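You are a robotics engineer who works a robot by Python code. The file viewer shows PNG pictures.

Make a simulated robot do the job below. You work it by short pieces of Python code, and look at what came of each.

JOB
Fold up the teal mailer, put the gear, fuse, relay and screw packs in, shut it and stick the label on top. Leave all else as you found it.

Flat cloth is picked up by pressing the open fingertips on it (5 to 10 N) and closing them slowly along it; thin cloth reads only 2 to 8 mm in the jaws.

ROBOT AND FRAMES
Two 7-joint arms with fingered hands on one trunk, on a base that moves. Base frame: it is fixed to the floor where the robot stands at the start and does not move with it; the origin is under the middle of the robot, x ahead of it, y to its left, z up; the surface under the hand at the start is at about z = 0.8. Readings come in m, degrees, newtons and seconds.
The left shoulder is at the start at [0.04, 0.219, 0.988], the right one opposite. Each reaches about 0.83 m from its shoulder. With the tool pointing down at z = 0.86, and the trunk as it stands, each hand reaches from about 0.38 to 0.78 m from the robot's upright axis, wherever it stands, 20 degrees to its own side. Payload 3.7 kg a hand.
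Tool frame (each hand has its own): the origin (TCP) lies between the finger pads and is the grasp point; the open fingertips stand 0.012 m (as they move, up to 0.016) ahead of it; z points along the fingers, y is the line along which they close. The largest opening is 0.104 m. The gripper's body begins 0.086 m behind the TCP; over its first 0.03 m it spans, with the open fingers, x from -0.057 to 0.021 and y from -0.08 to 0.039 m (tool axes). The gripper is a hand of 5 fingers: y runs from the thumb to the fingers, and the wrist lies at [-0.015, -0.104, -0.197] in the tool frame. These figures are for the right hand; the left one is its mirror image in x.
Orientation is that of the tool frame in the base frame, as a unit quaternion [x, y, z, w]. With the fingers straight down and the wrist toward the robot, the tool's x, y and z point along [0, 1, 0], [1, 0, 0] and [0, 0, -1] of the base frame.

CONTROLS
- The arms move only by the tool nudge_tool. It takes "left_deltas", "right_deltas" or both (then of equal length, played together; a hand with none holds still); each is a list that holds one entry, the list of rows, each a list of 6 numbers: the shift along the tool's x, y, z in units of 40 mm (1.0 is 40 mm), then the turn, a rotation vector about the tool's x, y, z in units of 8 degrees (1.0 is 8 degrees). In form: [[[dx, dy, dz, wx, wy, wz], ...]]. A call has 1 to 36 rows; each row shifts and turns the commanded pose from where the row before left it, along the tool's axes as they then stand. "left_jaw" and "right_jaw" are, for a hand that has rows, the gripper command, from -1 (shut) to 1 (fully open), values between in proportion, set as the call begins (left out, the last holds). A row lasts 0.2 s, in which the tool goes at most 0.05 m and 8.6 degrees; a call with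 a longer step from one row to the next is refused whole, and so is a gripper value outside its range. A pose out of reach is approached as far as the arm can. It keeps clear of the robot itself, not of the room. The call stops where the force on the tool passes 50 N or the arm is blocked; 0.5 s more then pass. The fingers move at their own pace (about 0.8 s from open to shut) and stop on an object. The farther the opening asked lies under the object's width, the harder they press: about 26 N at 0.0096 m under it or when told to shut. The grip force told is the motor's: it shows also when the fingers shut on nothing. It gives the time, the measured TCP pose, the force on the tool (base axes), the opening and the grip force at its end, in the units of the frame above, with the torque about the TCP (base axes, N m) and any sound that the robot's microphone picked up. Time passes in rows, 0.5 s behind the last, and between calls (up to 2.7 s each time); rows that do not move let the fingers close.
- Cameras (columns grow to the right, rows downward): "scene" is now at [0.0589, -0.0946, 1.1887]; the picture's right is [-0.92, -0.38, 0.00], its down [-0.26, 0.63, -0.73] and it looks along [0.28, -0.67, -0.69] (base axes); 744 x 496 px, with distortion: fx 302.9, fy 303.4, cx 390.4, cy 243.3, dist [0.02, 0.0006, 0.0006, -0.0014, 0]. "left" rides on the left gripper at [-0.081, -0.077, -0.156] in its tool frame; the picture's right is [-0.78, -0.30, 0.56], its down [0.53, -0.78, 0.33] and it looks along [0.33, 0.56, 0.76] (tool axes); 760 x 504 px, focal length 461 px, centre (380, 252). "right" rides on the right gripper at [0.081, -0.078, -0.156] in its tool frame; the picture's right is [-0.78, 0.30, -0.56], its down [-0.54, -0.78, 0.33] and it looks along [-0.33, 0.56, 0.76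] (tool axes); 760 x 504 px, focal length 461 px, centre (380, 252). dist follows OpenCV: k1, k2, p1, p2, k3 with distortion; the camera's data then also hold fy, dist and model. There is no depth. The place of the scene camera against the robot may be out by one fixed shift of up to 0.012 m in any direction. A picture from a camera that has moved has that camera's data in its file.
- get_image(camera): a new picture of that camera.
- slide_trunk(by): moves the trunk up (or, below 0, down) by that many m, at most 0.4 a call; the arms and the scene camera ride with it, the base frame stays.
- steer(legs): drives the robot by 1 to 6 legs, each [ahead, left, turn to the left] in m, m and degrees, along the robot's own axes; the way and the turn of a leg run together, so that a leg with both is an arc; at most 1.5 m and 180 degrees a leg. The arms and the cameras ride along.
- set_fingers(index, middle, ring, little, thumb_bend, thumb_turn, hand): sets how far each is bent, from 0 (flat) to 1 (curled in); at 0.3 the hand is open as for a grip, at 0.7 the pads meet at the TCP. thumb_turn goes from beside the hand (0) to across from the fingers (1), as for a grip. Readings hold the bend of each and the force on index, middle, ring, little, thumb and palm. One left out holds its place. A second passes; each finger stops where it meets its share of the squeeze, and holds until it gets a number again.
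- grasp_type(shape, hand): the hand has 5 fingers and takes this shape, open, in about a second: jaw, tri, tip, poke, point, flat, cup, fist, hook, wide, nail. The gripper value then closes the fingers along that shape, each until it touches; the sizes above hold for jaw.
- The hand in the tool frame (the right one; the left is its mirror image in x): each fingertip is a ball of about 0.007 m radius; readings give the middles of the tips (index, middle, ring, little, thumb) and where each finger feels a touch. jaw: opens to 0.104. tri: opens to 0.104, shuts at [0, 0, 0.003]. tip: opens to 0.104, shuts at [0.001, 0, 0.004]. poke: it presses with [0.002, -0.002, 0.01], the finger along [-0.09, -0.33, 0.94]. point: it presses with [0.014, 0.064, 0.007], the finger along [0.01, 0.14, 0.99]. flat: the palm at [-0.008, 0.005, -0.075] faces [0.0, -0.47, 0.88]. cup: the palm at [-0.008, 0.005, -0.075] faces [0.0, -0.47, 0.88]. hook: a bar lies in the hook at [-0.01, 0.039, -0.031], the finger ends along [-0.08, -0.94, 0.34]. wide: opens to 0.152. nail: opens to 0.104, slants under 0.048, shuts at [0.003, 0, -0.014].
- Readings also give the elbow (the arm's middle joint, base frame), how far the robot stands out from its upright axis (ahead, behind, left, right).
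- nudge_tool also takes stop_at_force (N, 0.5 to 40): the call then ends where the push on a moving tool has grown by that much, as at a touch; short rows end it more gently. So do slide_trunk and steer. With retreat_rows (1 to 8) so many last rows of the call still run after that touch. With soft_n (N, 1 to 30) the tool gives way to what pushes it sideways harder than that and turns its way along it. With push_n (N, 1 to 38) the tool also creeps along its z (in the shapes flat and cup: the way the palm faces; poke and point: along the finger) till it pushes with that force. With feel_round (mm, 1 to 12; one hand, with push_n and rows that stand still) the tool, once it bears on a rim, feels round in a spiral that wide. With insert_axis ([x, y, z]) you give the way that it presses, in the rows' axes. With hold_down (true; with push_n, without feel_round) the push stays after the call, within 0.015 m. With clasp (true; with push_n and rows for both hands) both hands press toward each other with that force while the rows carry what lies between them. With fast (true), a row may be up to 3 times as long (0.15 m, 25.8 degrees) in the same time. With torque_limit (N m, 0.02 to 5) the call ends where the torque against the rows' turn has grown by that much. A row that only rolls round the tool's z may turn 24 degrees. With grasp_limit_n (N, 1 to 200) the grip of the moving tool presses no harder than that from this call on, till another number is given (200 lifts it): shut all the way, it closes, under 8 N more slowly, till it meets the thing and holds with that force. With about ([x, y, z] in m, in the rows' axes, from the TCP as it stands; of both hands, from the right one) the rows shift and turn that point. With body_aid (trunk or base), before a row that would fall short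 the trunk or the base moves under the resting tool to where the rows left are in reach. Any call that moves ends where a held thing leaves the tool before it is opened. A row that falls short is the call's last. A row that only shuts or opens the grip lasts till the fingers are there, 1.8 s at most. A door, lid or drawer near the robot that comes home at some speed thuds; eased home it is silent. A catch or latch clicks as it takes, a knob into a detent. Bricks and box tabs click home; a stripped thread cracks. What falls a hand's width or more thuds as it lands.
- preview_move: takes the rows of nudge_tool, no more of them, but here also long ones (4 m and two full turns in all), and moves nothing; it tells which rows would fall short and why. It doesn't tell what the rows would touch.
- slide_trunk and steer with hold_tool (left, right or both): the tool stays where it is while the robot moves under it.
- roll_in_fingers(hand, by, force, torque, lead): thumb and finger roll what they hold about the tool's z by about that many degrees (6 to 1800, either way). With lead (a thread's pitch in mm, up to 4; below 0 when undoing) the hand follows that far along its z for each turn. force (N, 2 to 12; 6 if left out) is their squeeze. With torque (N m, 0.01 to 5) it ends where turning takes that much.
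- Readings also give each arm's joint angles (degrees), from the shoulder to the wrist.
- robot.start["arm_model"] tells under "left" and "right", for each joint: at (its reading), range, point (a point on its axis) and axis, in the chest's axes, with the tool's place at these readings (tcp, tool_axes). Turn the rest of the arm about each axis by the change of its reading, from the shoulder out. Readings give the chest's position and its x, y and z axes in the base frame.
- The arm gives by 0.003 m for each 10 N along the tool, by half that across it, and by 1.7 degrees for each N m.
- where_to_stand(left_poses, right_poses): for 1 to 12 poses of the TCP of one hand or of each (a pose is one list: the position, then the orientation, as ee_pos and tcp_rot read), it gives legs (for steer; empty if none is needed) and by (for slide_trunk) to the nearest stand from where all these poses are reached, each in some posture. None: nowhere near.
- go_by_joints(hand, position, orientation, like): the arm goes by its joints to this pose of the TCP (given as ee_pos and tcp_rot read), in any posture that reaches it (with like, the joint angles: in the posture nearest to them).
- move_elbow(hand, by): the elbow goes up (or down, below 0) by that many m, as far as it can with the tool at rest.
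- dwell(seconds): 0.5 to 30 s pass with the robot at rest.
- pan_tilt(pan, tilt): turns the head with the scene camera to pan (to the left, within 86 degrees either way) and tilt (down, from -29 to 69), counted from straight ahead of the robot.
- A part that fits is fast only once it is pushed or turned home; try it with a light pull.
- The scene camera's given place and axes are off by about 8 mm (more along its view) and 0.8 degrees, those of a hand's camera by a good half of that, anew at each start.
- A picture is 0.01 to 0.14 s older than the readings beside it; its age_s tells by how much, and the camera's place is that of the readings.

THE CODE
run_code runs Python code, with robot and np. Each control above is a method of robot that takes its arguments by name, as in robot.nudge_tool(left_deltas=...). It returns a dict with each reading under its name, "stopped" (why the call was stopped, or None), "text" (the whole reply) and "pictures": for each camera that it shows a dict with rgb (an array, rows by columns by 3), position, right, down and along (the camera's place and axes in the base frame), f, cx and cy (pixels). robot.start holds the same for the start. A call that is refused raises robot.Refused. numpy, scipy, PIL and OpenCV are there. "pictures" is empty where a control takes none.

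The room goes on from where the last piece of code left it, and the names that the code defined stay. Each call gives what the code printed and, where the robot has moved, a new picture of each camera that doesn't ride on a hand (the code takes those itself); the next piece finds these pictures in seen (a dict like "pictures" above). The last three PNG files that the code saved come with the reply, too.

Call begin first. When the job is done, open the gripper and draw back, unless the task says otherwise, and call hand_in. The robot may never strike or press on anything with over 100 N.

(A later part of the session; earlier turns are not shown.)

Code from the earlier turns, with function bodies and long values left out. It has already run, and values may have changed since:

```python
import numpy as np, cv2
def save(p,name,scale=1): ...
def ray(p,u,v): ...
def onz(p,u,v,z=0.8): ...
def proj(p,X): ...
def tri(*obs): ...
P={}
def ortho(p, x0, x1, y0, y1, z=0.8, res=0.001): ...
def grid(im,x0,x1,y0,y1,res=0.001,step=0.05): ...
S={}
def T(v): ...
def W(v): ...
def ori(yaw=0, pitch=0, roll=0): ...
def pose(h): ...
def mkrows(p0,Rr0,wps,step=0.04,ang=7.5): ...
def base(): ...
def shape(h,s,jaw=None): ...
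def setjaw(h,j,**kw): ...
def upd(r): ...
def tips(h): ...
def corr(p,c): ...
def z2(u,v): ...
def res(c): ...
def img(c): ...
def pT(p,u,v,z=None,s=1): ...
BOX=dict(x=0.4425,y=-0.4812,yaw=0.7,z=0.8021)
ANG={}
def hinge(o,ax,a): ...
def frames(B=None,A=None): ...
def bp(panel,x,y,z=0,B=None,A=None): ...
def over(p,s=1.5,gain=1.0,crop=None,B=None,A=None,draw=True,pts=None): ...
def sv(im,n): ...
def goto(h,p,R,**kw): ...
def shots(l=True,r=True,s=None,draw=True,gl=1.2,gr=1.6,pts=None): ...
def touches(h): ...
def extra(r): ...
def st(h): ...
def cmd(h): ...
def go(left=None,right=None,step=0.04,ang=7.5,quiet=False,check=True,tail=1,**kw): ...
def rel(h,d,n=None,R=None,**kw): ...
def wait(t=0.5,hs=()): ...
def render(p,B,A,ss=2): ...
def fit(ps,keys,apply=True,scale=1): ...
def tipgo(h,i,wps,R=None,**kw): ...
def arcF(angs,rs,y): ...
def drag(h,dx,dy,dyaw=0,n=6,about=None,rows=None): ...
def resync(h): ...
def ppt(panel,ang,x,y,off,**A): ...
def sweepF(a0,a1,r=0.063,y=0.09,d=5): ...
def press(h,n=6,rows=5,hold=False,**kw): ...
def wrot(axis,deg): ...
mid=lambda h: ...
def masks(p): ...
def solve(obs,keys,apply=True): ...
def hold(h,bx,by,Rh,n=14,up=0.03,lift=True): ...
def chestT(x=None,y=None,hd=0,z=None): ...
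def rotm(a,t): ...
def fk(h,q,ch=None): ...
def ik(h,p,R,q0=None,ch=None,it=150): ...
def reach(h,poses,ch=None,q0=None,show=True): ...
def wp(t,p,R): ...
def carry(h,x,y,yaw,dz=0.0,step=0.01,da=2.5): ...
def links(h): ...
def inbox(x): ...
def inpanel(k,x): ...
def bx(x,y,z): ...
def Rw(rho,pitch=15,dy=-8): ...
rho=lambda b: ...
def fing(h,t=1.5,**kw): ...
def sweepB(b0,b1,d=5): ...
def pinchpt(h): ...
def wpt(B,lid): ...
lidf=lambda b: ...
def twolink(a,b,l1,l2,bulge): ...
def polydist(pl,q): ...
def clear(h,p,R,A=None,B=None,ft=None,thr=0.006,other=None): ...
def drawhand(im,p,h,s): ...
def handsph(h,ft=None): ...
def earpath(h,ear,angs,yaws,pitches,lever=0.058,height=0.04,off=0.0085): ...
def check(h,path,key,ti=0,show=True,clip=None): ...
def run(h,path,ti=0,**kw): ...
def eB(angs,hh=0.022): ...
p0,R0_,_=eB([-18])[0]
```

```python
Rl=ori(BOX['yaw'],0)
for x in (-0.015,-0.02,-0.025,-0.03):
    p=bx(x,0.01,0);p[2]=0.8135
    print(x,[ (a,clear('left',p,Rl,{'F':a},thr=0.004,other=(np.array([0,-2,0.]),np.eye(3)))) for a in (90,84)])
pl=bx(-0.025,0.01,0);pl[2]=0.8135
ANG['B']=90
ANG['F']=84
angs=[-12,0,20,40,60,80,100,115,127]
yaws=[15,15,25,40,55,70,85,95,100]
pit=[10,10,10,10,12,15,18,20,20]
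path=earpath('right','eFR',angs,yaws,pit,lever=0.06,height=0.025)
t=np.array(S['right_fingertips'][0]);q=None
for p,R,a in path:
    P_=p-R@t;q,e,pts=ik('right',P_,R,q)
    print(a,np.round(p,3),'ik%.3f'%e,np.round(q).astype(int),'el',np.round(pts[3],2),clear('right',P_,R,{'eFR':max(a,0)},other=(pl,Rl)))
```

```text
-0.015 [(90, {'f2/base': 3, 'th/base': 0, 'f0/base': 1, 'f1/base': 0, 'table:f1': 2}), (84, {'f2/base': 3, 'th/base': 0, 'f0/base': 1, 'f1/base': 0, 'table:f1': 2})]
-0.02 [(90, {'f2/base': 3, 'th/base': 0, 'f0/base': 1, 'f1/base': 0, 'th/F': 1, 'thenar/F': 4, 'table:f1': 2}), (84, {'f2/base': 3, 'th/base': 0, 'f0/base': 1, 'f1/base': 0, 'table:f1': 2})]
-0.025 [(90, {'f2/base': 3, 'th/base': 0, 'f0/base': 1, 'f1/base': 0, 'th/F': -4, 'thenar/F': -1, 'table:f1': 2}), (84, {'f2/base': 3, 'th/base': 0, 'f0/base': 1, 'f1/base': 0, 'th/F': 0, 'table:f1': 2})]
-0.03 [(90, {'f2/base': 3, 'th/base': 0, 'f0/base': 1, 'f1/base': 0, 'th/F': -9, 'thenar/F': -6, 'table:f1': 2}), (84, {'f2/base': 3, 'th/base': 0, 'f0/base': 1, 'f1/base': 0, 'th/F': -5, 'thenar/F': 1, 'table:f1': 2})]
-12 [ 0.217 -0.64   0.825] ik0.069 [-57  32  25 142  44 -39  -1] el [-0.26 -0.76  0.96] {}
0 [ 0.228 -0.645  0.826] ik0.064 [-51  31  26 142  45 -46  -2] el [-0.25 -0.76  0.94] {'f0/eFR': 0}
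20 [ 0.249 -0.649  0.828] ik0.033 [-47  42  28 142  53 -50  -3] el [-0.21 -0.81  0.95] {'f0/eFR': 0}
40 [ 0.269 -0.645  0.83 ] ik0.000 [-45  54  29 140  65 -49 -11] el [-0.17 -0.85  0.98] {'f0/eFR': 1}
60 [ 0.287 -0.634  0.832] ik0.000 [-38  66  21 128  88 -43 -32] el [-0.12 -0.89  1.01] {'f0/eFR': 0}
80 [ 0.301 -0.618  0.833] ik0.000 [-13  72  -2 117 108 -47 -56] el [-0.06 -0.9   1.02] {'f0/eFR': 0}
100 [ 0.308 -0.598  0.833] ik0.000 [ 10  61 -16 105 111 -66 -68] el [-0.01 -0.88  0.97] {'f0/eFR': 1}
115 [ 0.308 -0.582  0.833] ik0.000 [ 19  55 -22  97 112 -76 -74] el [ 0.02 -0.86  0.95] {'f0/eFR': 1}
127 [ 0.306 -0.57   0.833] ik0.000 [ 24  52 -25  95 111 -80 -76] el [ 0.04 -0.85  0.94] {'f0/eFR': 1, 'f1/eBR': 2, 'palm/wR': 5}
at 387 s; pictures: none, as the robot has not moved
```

```python
angs=[-12,0,20,40,60,80,100,115,127]
for yaws,pit in (([55,55,55,58,62,72,85,95,100],[8,8,8,10,12,15,18,20,20]),([70,70,70,70,72,76,85,95,100],[8,8,8,10,12,15,18,20,20])):
    path=earpath('right','eFR',angs,yaws,pit,lever=0.06,height=0.025)
    t=np.array(S['right_fingertips'][0]);q=None
    for p,R,a in path:
        P_=p-R@t;q,e,pts=ik('right',P_,R,q)
        print(a,np.round(p,3),'ik%.3f'%e,np.round(q).astype(int),'el',np.round(pts[3],2),clear('right',P_,R,{'eFR':max(a,0)},other=(pl,Rl)))
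print(S['right_fingertips'])
print(robot.start['arm_model']['right'])
```

```text
-12 [ 0.217 -0.64   0.825] ik0.000 [-56  56  39 137  87 -50 -37] el [-0.19 -0.86  1.01] {}
0 [ 0.228 -0.645  0.826] ik0.000 [-54  58  38 135  88 -50 -36] el [-0.18 -0.86  1.01] {'f0/eFR': -3}
20 [ 0.249 -0.649  0.828] ik0.000 [-51  62  35 132  88 -48 -34] el [-0.16 -0.88  1.02] {'f0/eFR': 0}
40 [ 0.269 -0.645  0.83 ] ik0.000 [-45  68  29 128  94 -45 -39] el [-0.13 -0.89  1.03] {'f0/eFR': 1}
60 [ 0.287 -0.634  0.832] ik0.000 [-37  75  18 123 102 -40 -45] el [-0.09 -0.91  1.05] {'f0/eFR': 1}
80 [ 0.301 -0.618  0.833] ik0.000 [ -8  76 -10 115 114 -44 -61] el [-0.05 -0.91  1.04] {'f0/eFR': 0}
100 [ 0.308 -0.598  0.833] ik0.000 [ 11  63 -19 105 113 -63 -69] el [-0.01 -0.89  0.98] {'f0/eFR': 1}
115 [ 0.308 -0.582  0.833] ik0.000 [ 21  56 -25  97 113 -74 -75] el [ 0.02 -0.87  0.95] {'f0/eFR': 1}
127 [ 0.306 -0.57   0.833] ik0.000 [ 25  53 -27  95 112 -79 -76] el [ 0.04 -0.86  0.95] {'f0/eFR': 1, 'f1/eBR': 2, 'palm/wR': 5}
-12 [ 0.217 -0.64   0.825] ik0.000 [-49  64  34 128 101 -56 -54] el [-0.15 -0.88  1.02] {}
0 [ 0.228 -0.645  0.826] ik0.000 [-46  66  32 126 103 -55 -55] el [-0.13 -0.89  1.02] {'f0/eFR': -5}
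20 [ 0.249 -0.649  0.828] ik0.000 [-42  71  27 123 105 -53 -55] el [-0.11 -0.9   1.04] {'f0/eFR': -2}
40 [ 0.269 -0.645  0.83 ] ik0.000 [-36  76  19 119 110 -48 -57] el [-0.09 -0.91  1.05] {'f0/eFR': 1}
60 [ 0.287 -0.634  0.832] ik0.000 [-18  83  -3 116 118 -42 -63] el [-0.06 -0.92  1.07] {'f0/eFR': 0}
80 [ 0.301 -0.618  0.833] ik0.000 [ -1  73 -13 112 114 -51 -64] el [-0.04 -0.9   1.02] {'f0/eFR': 0}
100 [ 0.308 -0.598  0.833] ik0.000 [ 11  64 -20 105 113 -63 -69] el [-0.01 -0.89  0.98] {'f0/eFR': 1}
115 [ 0.308 -0.582  0.833] ik0.000 [ 21  56 -25  97 113 -74 -75] el [ 0.02 -0.87  0.95] {'f0/eFR': 1}
127 [ 0.306 -0.57   0.833] ik0.000 [ 25  53 -28  95 112 -79 -76] el [ 0.04 -0.86  0.95] {'f0/eFR': 1, 'f1/eBR': 2, 'palm/wR': 5}
[[0.0138, 0.0633, 0.0001], [-0.01, -0.0067, -0.057], [-0.0249, -0.0097, -0.0629], [-0.037, -0.01, -0.0669], [0.0183, 0.0313, -0.0271]]
{'at': [47.11, 79.86, -3.73, 107.32, 82.26, -99.13, 17.86], 'range': [[-66.0, 170.0], [-23.0, 147.0], [-147.0, 147.0], [2.0, 144.0], [-164.0, 164.0], [-115.0, 115.0], [-172.0, 172.0]], 'point': [[0.039, -0.1483, 0.001], [0.039, -0.2168, 0.0011], [0.0513, -0.3105, -0.01], [0.0945, -0.5288, -0.0223], [0.1626, -0.5189, 0.0444], [0.2928, -0.4581, 0.1821], [0.3259, -0.4582, 0.1382]], 'axis': [[0.0, -1.0, 0.0024], [-0.6799, -0.0018, -0.7333], [0.1291, -0.9847, -0.1174], [-0.6761, -0.174, 0.716], [0.6541, 0.3057, 0.6919], [0.2451, -0.951, 0.1884], [0.6027, -0.0027, -0.798]], 'slides': [False, False, False, False, False, False, False], 'tcp': [0.3974, -0.4438, -0.0151], 'tool_axes': [[-0.0004, 1.0, -0.0037], [1.0, 0.0004, 0.0011], [0.0011, -0.0037, -1.0]]}
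at 387 s; pictures: none, as the robot has not moved
```

```python
Rr=ori(BOX['yaw']+75,0)
p=bx(0.025,-0.172,0);p[2]=0.816
print(clear('right',p-Rr@np.array(S['right_fingertips'][0]),Rr))
tipgo('right',0,[(p+[0,0,0.012],Rr,3),(p,Rr,2)])
rel('right',[0,0,-0.012],4,stop_at_force=4)
press('right',5,4)
rel('left',[0,0,0.012],2)
pl=bx(-0.027,0.01,0);pl[2]=0.821
go(left=[(pl,Rl,5)])
rel('left',[0,0,-0.012],4,stop_at_force=6)
press('left',15,5)
shots(1,1,s=(200,600,150,420))
```

```text
{'f0/SR': 6}
R p[ 0.3278 -0.719   0.8151] err[-1.8  2.9 -1. ] z[-0.01  0.   -1.  ] y[0.45 0.89 0.  ] F[ 0.1 -0.3 -0.1] w0.0959 ff[0.0, 0.1, 0.0, 0.0, 0.0, 0.0] el[ 0.01 -0.9   0.99] q[23, 64, -24, 104, 94, -70, -49]
     tip [ 0.3441 -0.6563  0.8152]
   >> ["stopped in row 5 (right hand): the force on the tool changed by as much as was asked; the commanded pose now lies on the row's line, as far along as the tool got"]
R p[ 0.3308 -0.7208  0.8085] z[-0.    0.01 -1.  ] y[0.45 0.89 0.  ] F[ 0.5 -0.8  1.3] w0.0 ff[1.8, 0.1, 0.0, 0.0, 0.0, 0.0] el[ 0.01 -0.89  0.99] q[22, 64, -24, 103, 94, -70, -50]
     touch [(0, array([0.0142, 0.0628, 0.005 ]), array([ 0.3465, -0.6583,  0.8038]))]
R p[ 0.3304 -0.7214  0.8068] z[ 0.    0.01 -1.  ] y[0.45 0.89 0.01] F[-1.3 -0.4  5. ] w0.0 ff[4.5, 0.0, 0.0, 0.0, 0.0, 0.0] el[ 0.01 -0.89  0.99] q[22, 64, -24, 103, 94, -69, -50]
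     touch [(0, array([0.0148, 0.065 , 0.0052]), array([ 0.3466, -0.6566,  0.8024]))]
L p[ 0.3708 -0.4953  0.8243] err[ 0.7  0.8 -1.5] z[-0.02 -0.01 -1.  ] y[ 0.98 -0.2  -0.01] F[-0.1 -0.7  0.2] w0.065 ff[0.0, 0.0, 0.0, 0.1, 0.0, 0.0] el[ 0.32 -0.18  1.09] q[85, 7, -103, 104, 45, -81, 99]
L p[ 0.3318 -0.4704  0.8209] err[ 0.7 -0.1 -0.1] z[-0.01  0.   -1.  ] y[ 0.98 -0.2  -0.01] F[ 0.2 -0.4 -0.7] w0.065 ff[0.0, 0.1, 0.0, 0.0, 0.1, 0.1] el[ 0.32 -0.16  1.09] q[85, 10, -105, 114, 43, -86, 105]
   >> ["stopped in row 5 (left hand): the force on the tool changed by as much as was asked; the commanded pose now lies on the row's line, as far along as the tool got"]
L p[ 0.3322 -0.4708  0.816 ] z[ 0.  0. -1.] y[ 0.98 -0.2   0.  ] F[-1.3 -0.3  3.5] w0.0649 ff[0.0, 3.6, 0.1, 0.0, 0.0, 0.0] el[ 0.32 -0.16  1.08] q[84, 9, -105, 114, 41, -86, 106]
     touch [(1, array([0.0092, 0.0419, 0.0128]), array([ 0.3751, -0.4702,  0.8032]))]
L p[ 0.3333 -0.4721  0.8145] z[ 0.01 -0.   -1.  ] y[ 0.98 -0.2   0.01] F[-0.2  1.6 15.8] w0.065 ff[0.1, 10.6, 0.0, 0.0, 4.1, 0.0] el[ 0.32 -0.16  1.08] q[84, 9, -106, 114, 41, -86, 106]
     touch [(1, array([0.0092, 0.0396, 0.012 ]), array([ 0.374 , -0.4711,  0.8029])), (4, array([-0.0028, -0.0438,  0.0122]), array([ 0.2899, -0.4662,  0.8018]))]
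at 397 s; pictures: scene, l.png, r.png, s.png
```

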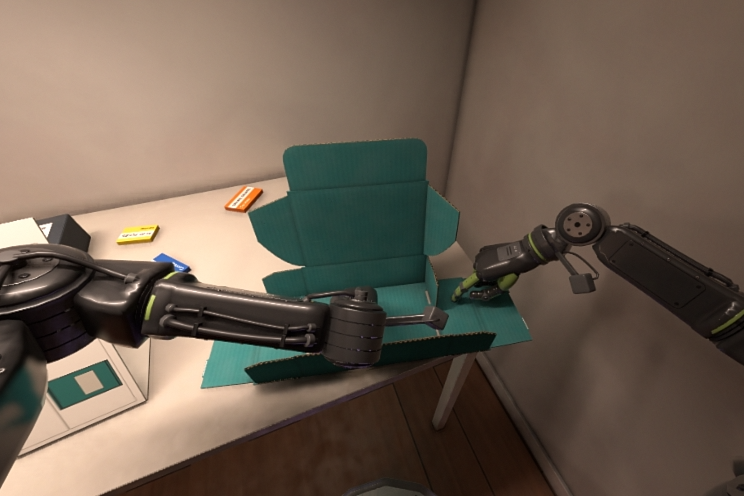

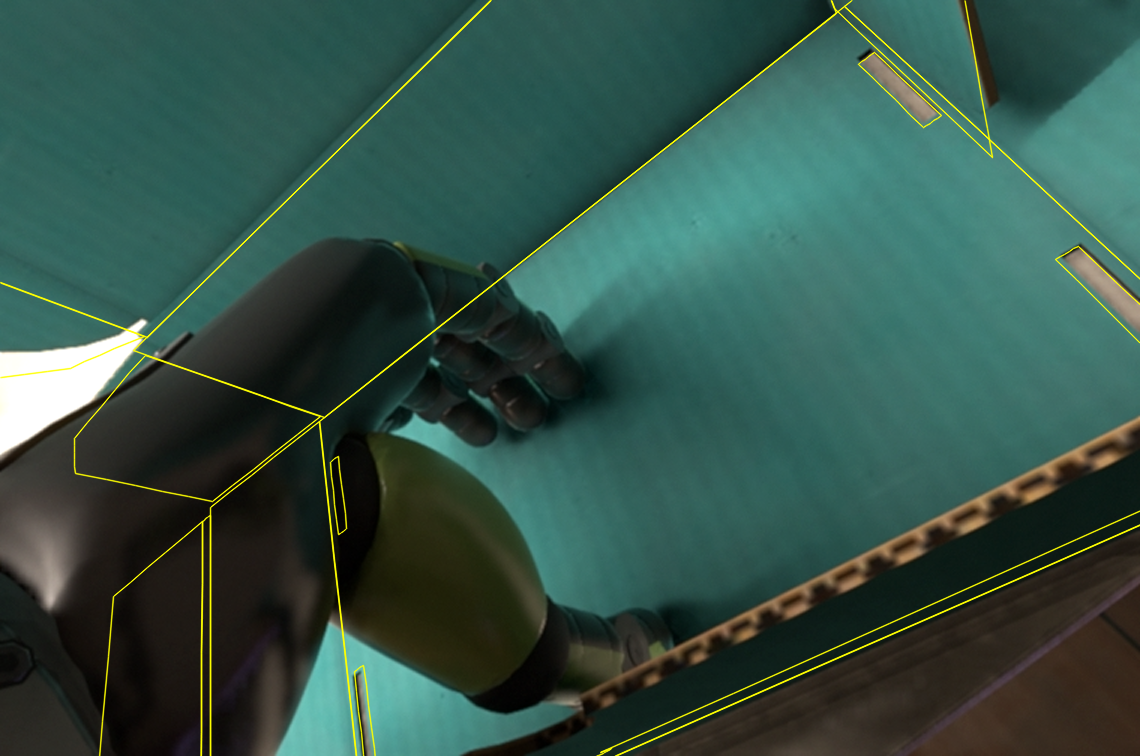

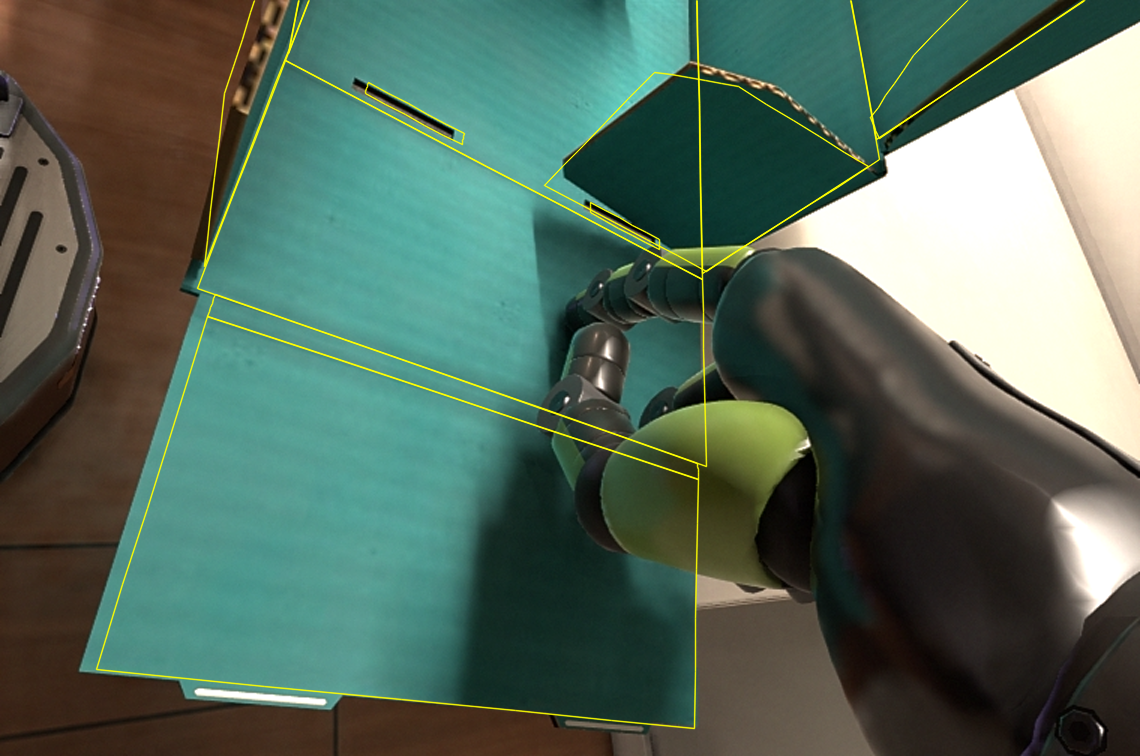

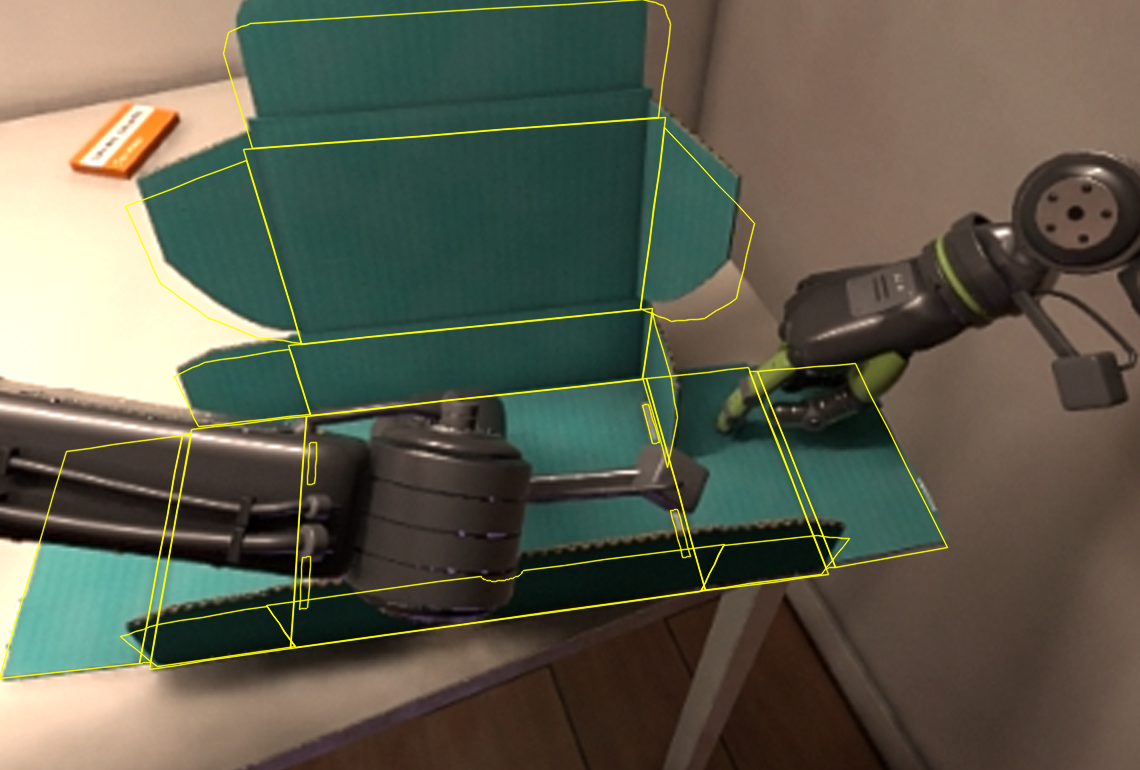

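```python
ANG['B']=84
rel('left',[0,0,0.008],2)
setjaw('left',-0.25)
pl=bx(-0.038,0.01,0);pl[2]=0.823
go(left=[(pl,Rl,4)])
rel('left',[0,0,-0.012],4,stop_at_force=6)
press('left',16,5)
shots(1,1,s=(200,600,150,420))
fit([P['s']],['x','y','yaw','F','B'])
```

```text
>> ['stopped in row 2 (left hand): the held thing left the tool; the commanded pose is now the measured one']
L p[ 0.335  -0.472   0.8159] z[ 0.01 -0.   -1.  ] y[ 0.98 -0.2   0.01] F[0.  0.  2.4] w0.0652 ff[0.1, 1.6, 0.0, 0.1, 0.1, 0.0] el[ 0.32 -0.16  1.08] q[84, 9, -105, 114, 40, -87, 106]
     touch [(1, array([0.0083, 0.0419, 0.0123]), array([ 0.3779, -0.4721,  0.8042]))]
L p[ 0.3195 -0.4678  0.8232] err[-0.8  0.3  0.2] z[ 0.01  0.   -1.  ] y[ 0.98 -0.2   0.01] F[ 0.3 -0.4  0.2] w0.0381 ff[0.0, 0.0, 0.1, 0.1, 0.2, 0.1] el[ 0.32 -0.16  1.08] q[84, 9, -104, 117, 42, -89, 107]
   >> ["stopped in row 5 (left hand): the force on the tool changed by as much as was asked; the commanded pose now lies on the row's line, as far along as the tool got"]
L p[ 0.3201 -0.4669  0.8142] z[ 0.  0. -1.] y[ 0.98 -0.2   0.  ] F[0.4 0.2 0.7] w0.038 ff[0.0, 0.1, 0.1, 0.0, 0.7, 0.0] el[ 0.32 -0.17  1.07] q[83, 9, -105, 116, 40, -89, 107]
     touch [(4, array([-0.0042, -0.0303,  0.0116]), array([ 0.2896, -0.4651,  0.8025]))]
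L p[ 0.3211 -0.4695  0.8137] z[ 0.01 -0.   -1.  ] y[ 0.98 -0.2   0.01] F[-0.8  1.3 15.7] w0.0402 ff[3.9, 1.9, 0.1, 0.1, 9.1, 0.0] el[ 0.32 -0.16  1.07] q[83, 9, -105, 116, 40, -89, 107]
     touch [(0, array([-0.0102,  0.0287,  0.0117]), array([ 0.3472, -0.4852,  0.8022])), (1, array([0.0083, 0.0245, 0.0118]), array([ 0.3468, -0.4662,  0.802 ])), (4, array([-0.0031, -0.032 ,  0.0115]), array([ 0.2891, -0.4662,  0.802 ]))]
fit cost 9516 -> 9026 {'x': 0.3559, 'y': -0.4873, 'yaw': -11.1, 'F': 84.9, 'B': 83.4}
at 403 s; pictures: scene, l.png, r.png, s.png
```

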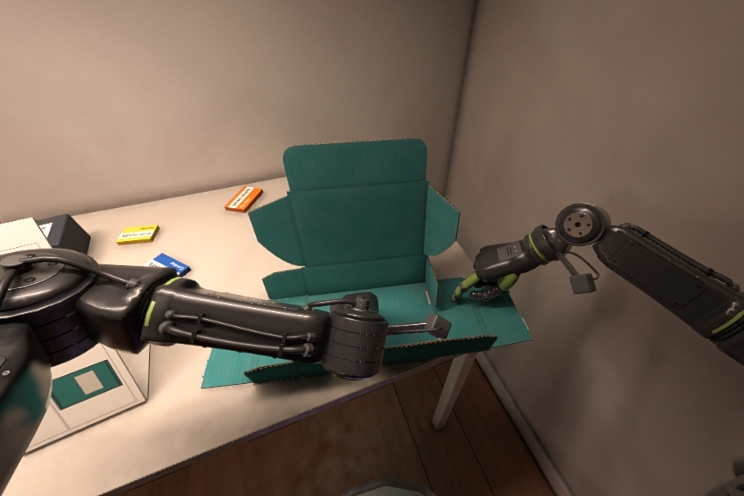

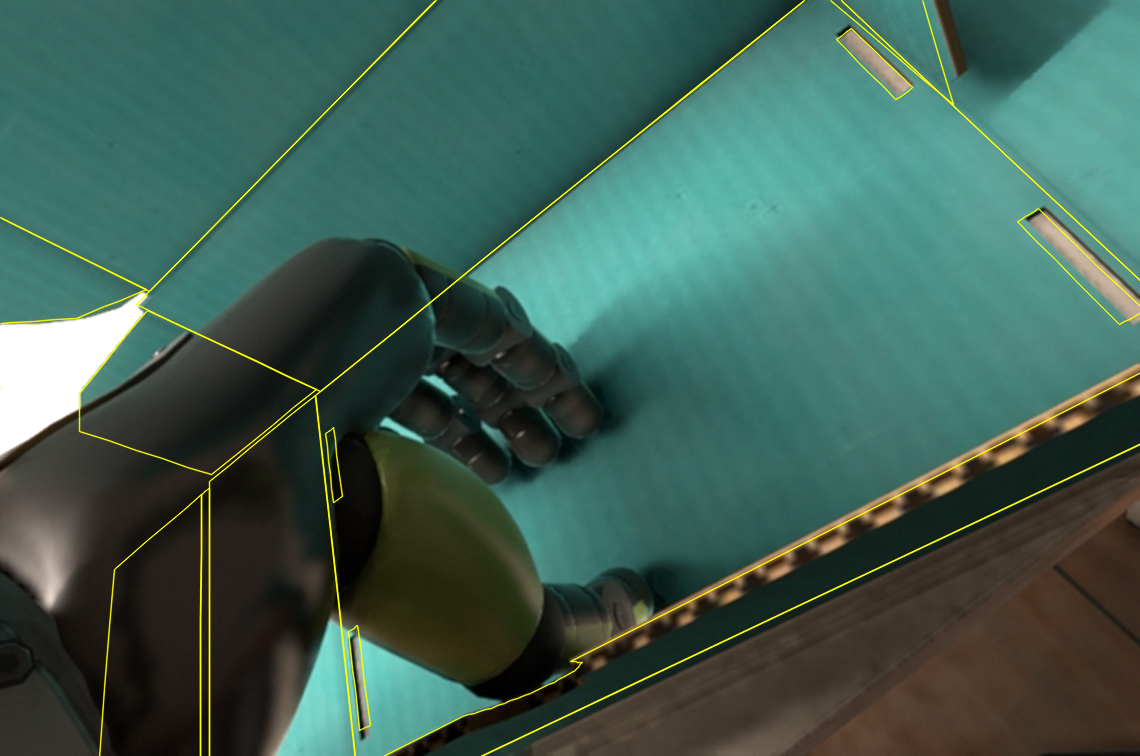

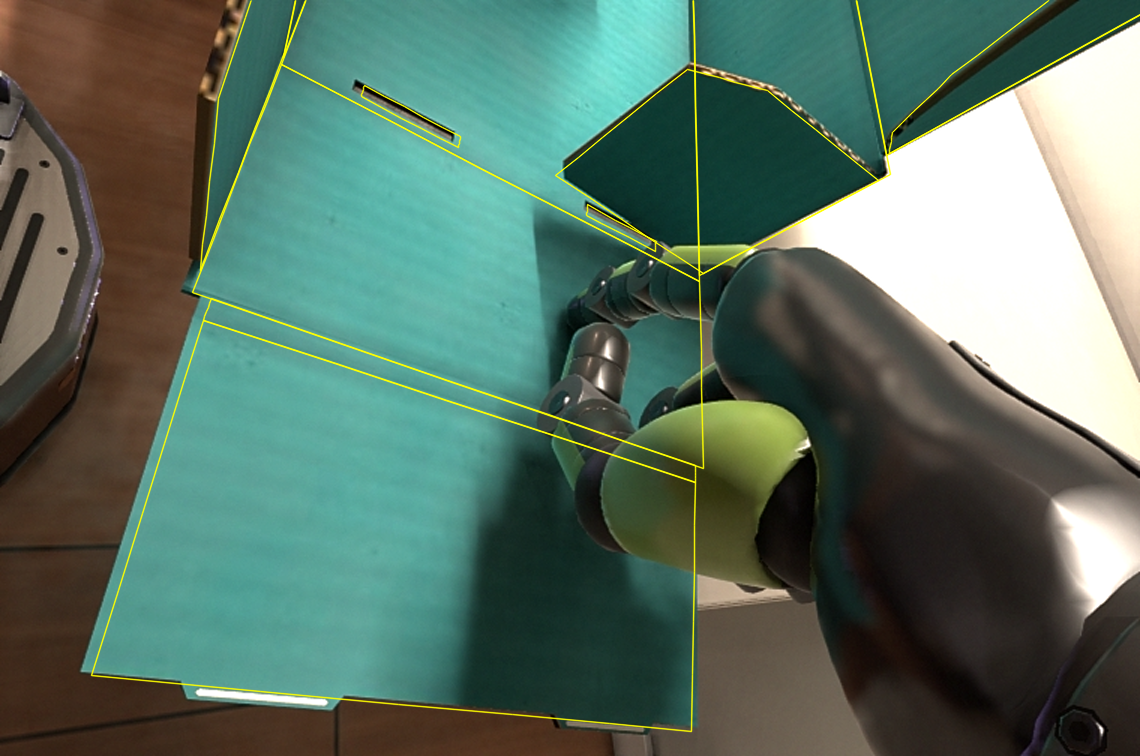

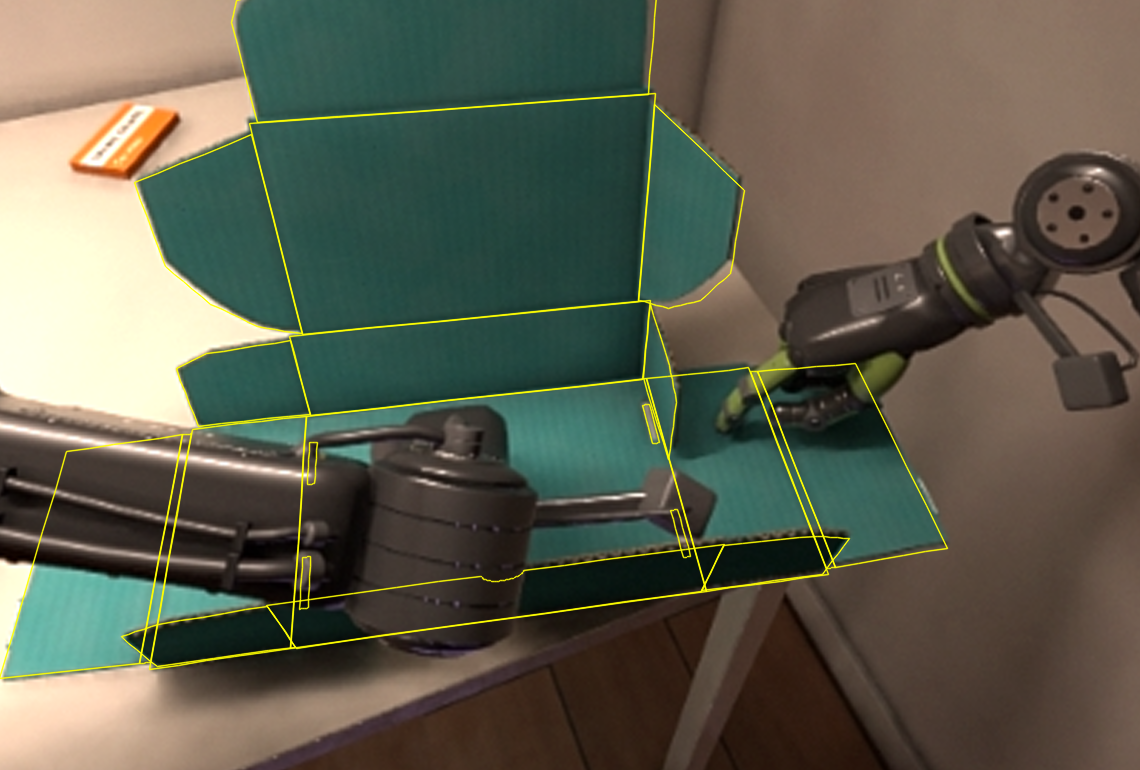

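```python
angs=[-14,0,10,20,30,40,50,60,70,80,90,100,110,119,127]
yaws=np.interp(angs,[-14,20,40,60,80,100,115,127],[55,55,58,62,72,85,95,100])
pit=np.interp(angs,[-14,60,100,127],[14,14,18,20])
path=earpath('right','eFR',angs,yaws,pit,lever=0.06,height=0.025)
t0=tips('right')[0] if False else pose('right')[0]+pose('right')[1]@np.array(S['right_fingertips'][0])
p0,R0_,_=path[0]
tipgo('right',0,[(t0+[0,0,0.01],None,1),(t0+[0,-0.02,0.11],None,3),(p0+[0,0,0.10],R0_,5),(p0,R0_,4)])
shots(0,1,s=(200,600,150,420))
```

```text
R p[ 0.1813 -0.6941  0.811 ] err[-2.1 -0.6  0.5] z[ 0.18  0.17 -0.97] y[0.7  0.67 0.24] F[ 0.2 -0.4  0.3] w0.0959 ff[0.0, 0.0, 0.1, 0.1, 0.0, 0.0] el[-0.12 -0.91  1.16] q[53, 107, -98, 134, 140, -11, -84]
     tip [ 0.2146 -0.6422  0.8255]
at 406 s; pictures: scene, r.png, s.png
```

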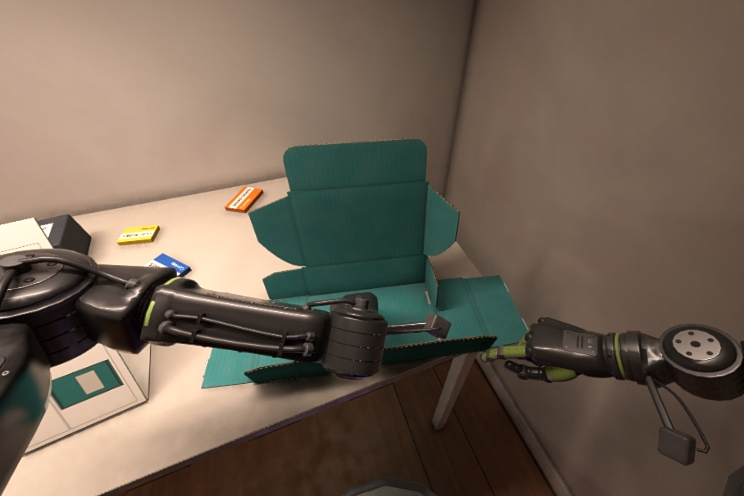

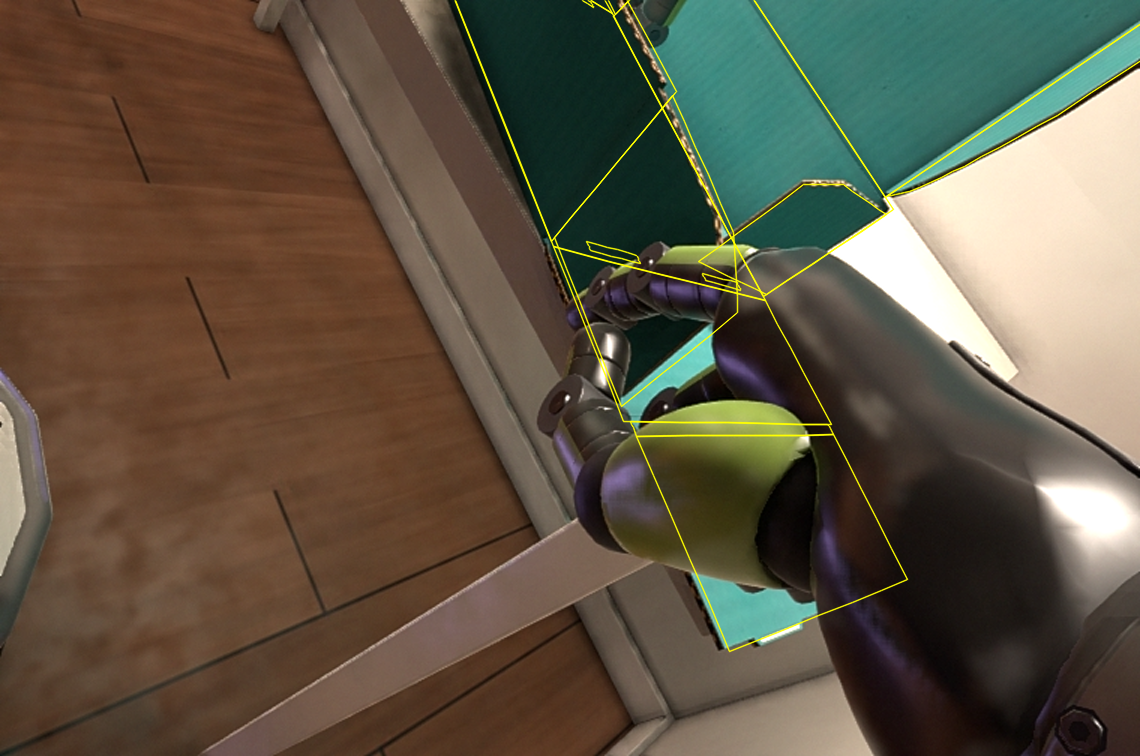

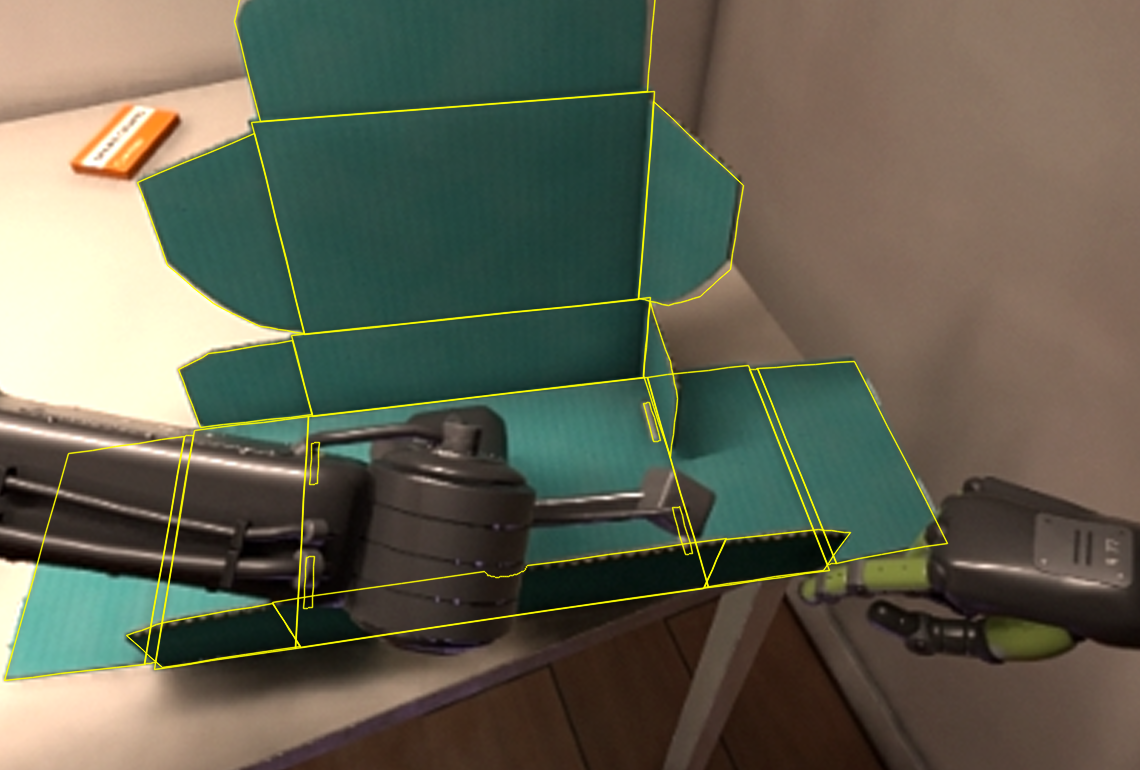

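```python
r=upd(robot.move_elbow(hand='right',by=-0.12));extra(r);st('right')
run('right',path[1:9],stop_at_force=6)
ANG['eFR']=70
shots(1,1,s=(200,600,150,420))
```

```text
R p[ 0.1824 -0.6945  0.8122] err[-1.  -1.1  1.7] z[ 0.17  0.17 -0.97] y[0.7  0.67 0.24] F[-0.3 -0.5 -0.3] w0.0959 ff[0.0, 0.0, 0.0, 0.0, 0.0, 0.0] el[-0.2  -0.87  1.04] q[113, 122, -139, 134, 98, -38, -50]
R p[ 0.2744 -0.6861  0.8162] err[-0.6  0.4 -0.1] z[ 0.15  0.22 -0.96] y[0.54 0.8  0.26] F[ 0.1 -0.4  0.3] w0.0003 ff[0.6, 0.0, 0.1, 0.1, 0.1, 0.0] el[-0.04 -0.92  1.11] q[115, 89, -144, 118, 132, -27, -72]
     touch [(0, array([0.0094, 0.0685, 0.0051]), array([ 0.3046, -0.6251,  0.8294]))]
     tip [ 0.2968 -0.6283  0.8338]
at 413 s; pictures: scene, l.png, r.png, s.png
```

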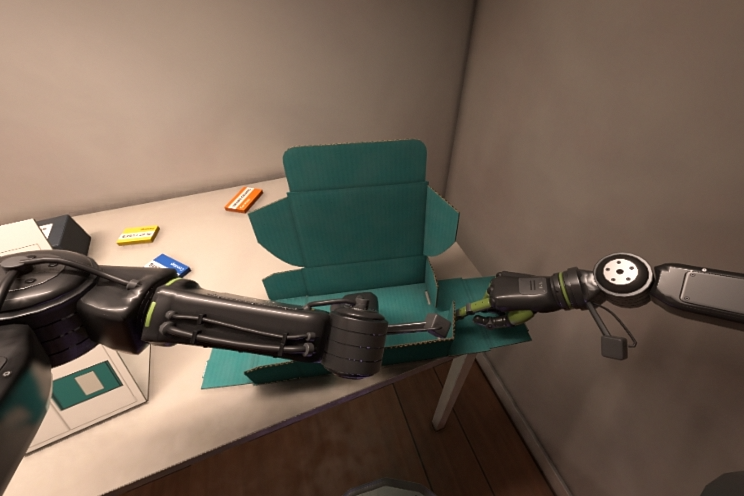

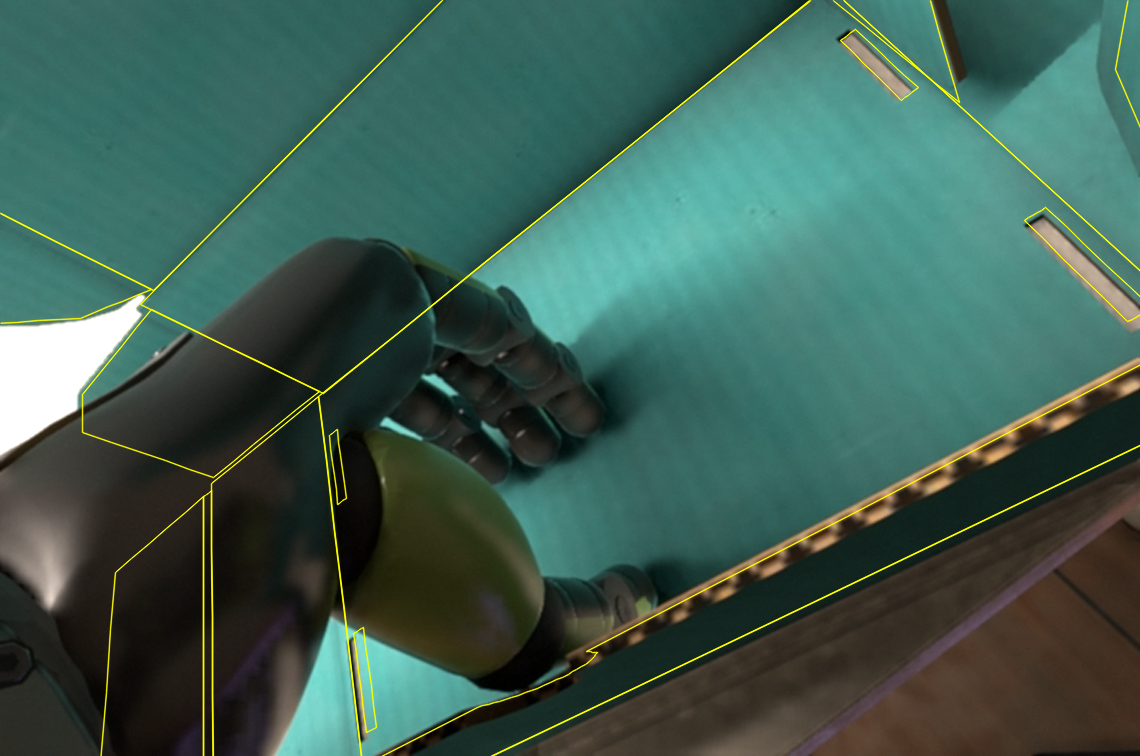

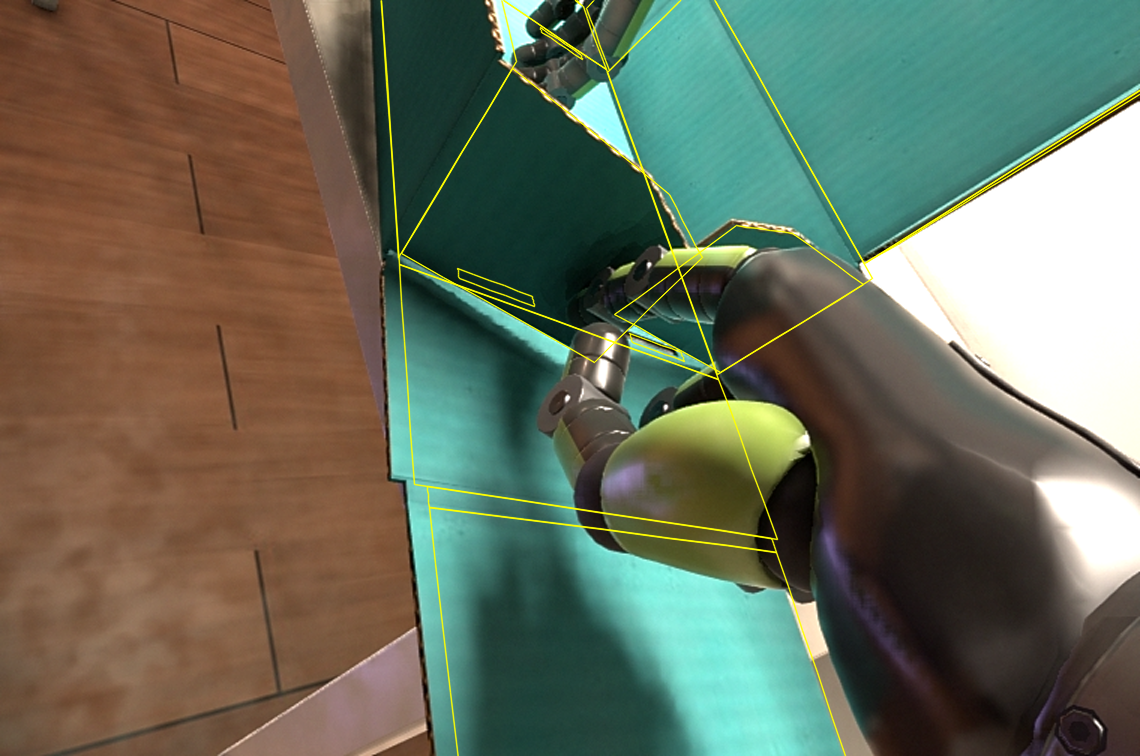

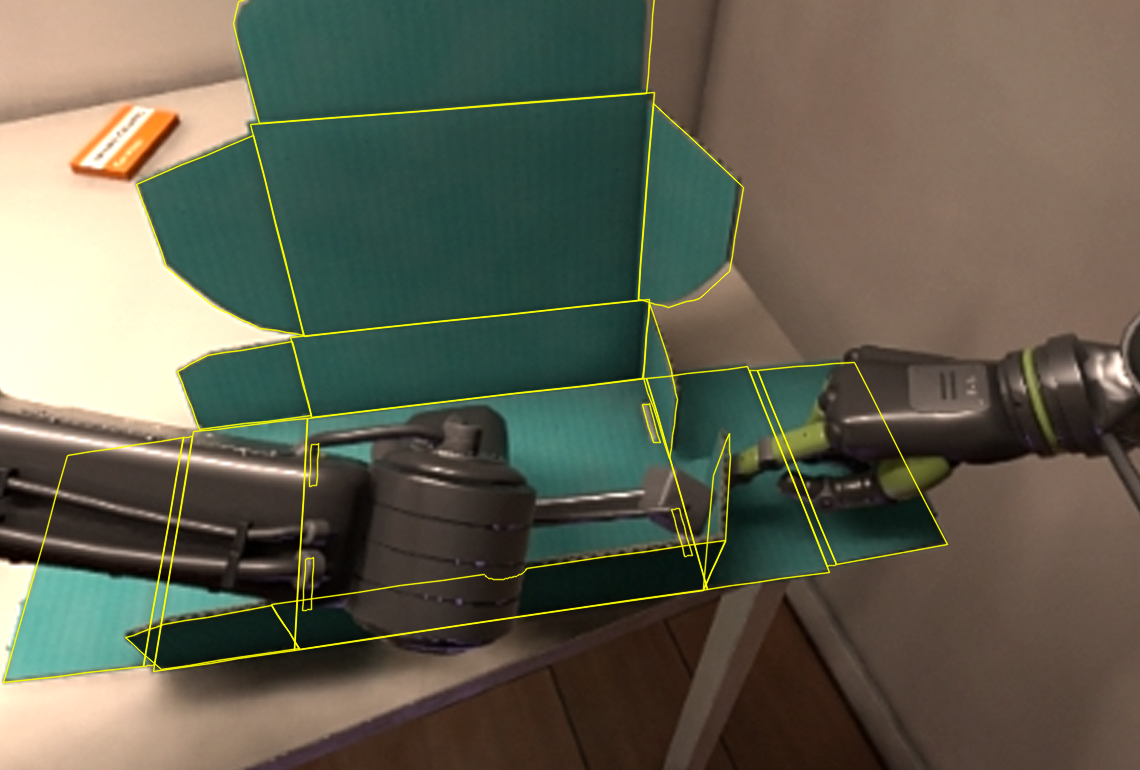

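```python
angs2=[80,90,100,110,119,125,130]
yaws=np.interp(angs2,[60,80,100,115,130],[62,72,85,92,96]);pit=np.interp(angs2,[60,100,130],[14,18,20])
path2=earpath('right','eFR',angs2,yaws,pit,lever=0.06,height=0.025)
check('right',path2[-2:],'eFR')
run('right',path2,stop_at_force=6)
ANG['eFR']=130
shots(1,1,s=(200,600,150,420))
```

```text
125 ik0.000 [  97   65 -130   98  162  -46 -107] el [ 0.09 -0.9   1.12] {'f0/eFR': 0}
130 ik0.000 [  96   64 -129   98  162  -47 -107] el [ 0.09 -0.89  1.12] {'f0/eFR': 1}
R p[ 0.3157 -0.6313  0.8095] err[ 0.6 -2.3  0.4] z[ 0.03  0.34 -0.94] y[0.08 0.94 0.34] F[-0.2 -0.5  0.1] w0.0959 ff[1.0, 0.1, 0.0, 0.0, 0.1, 0.0] el[ 0.08 -0.9   1.1 ] q[90, 67, -118, 99, 154, -48, -100]
     touch [(0, array([0.0183, 0.0683, 0.0047]), array([ 0.3034, -0.5642,  0.8285]))]
     tip [ 0.3074 -0.5724  0.8309]
at 417 s; pictures: scene, l.png, r.png, s.png
```

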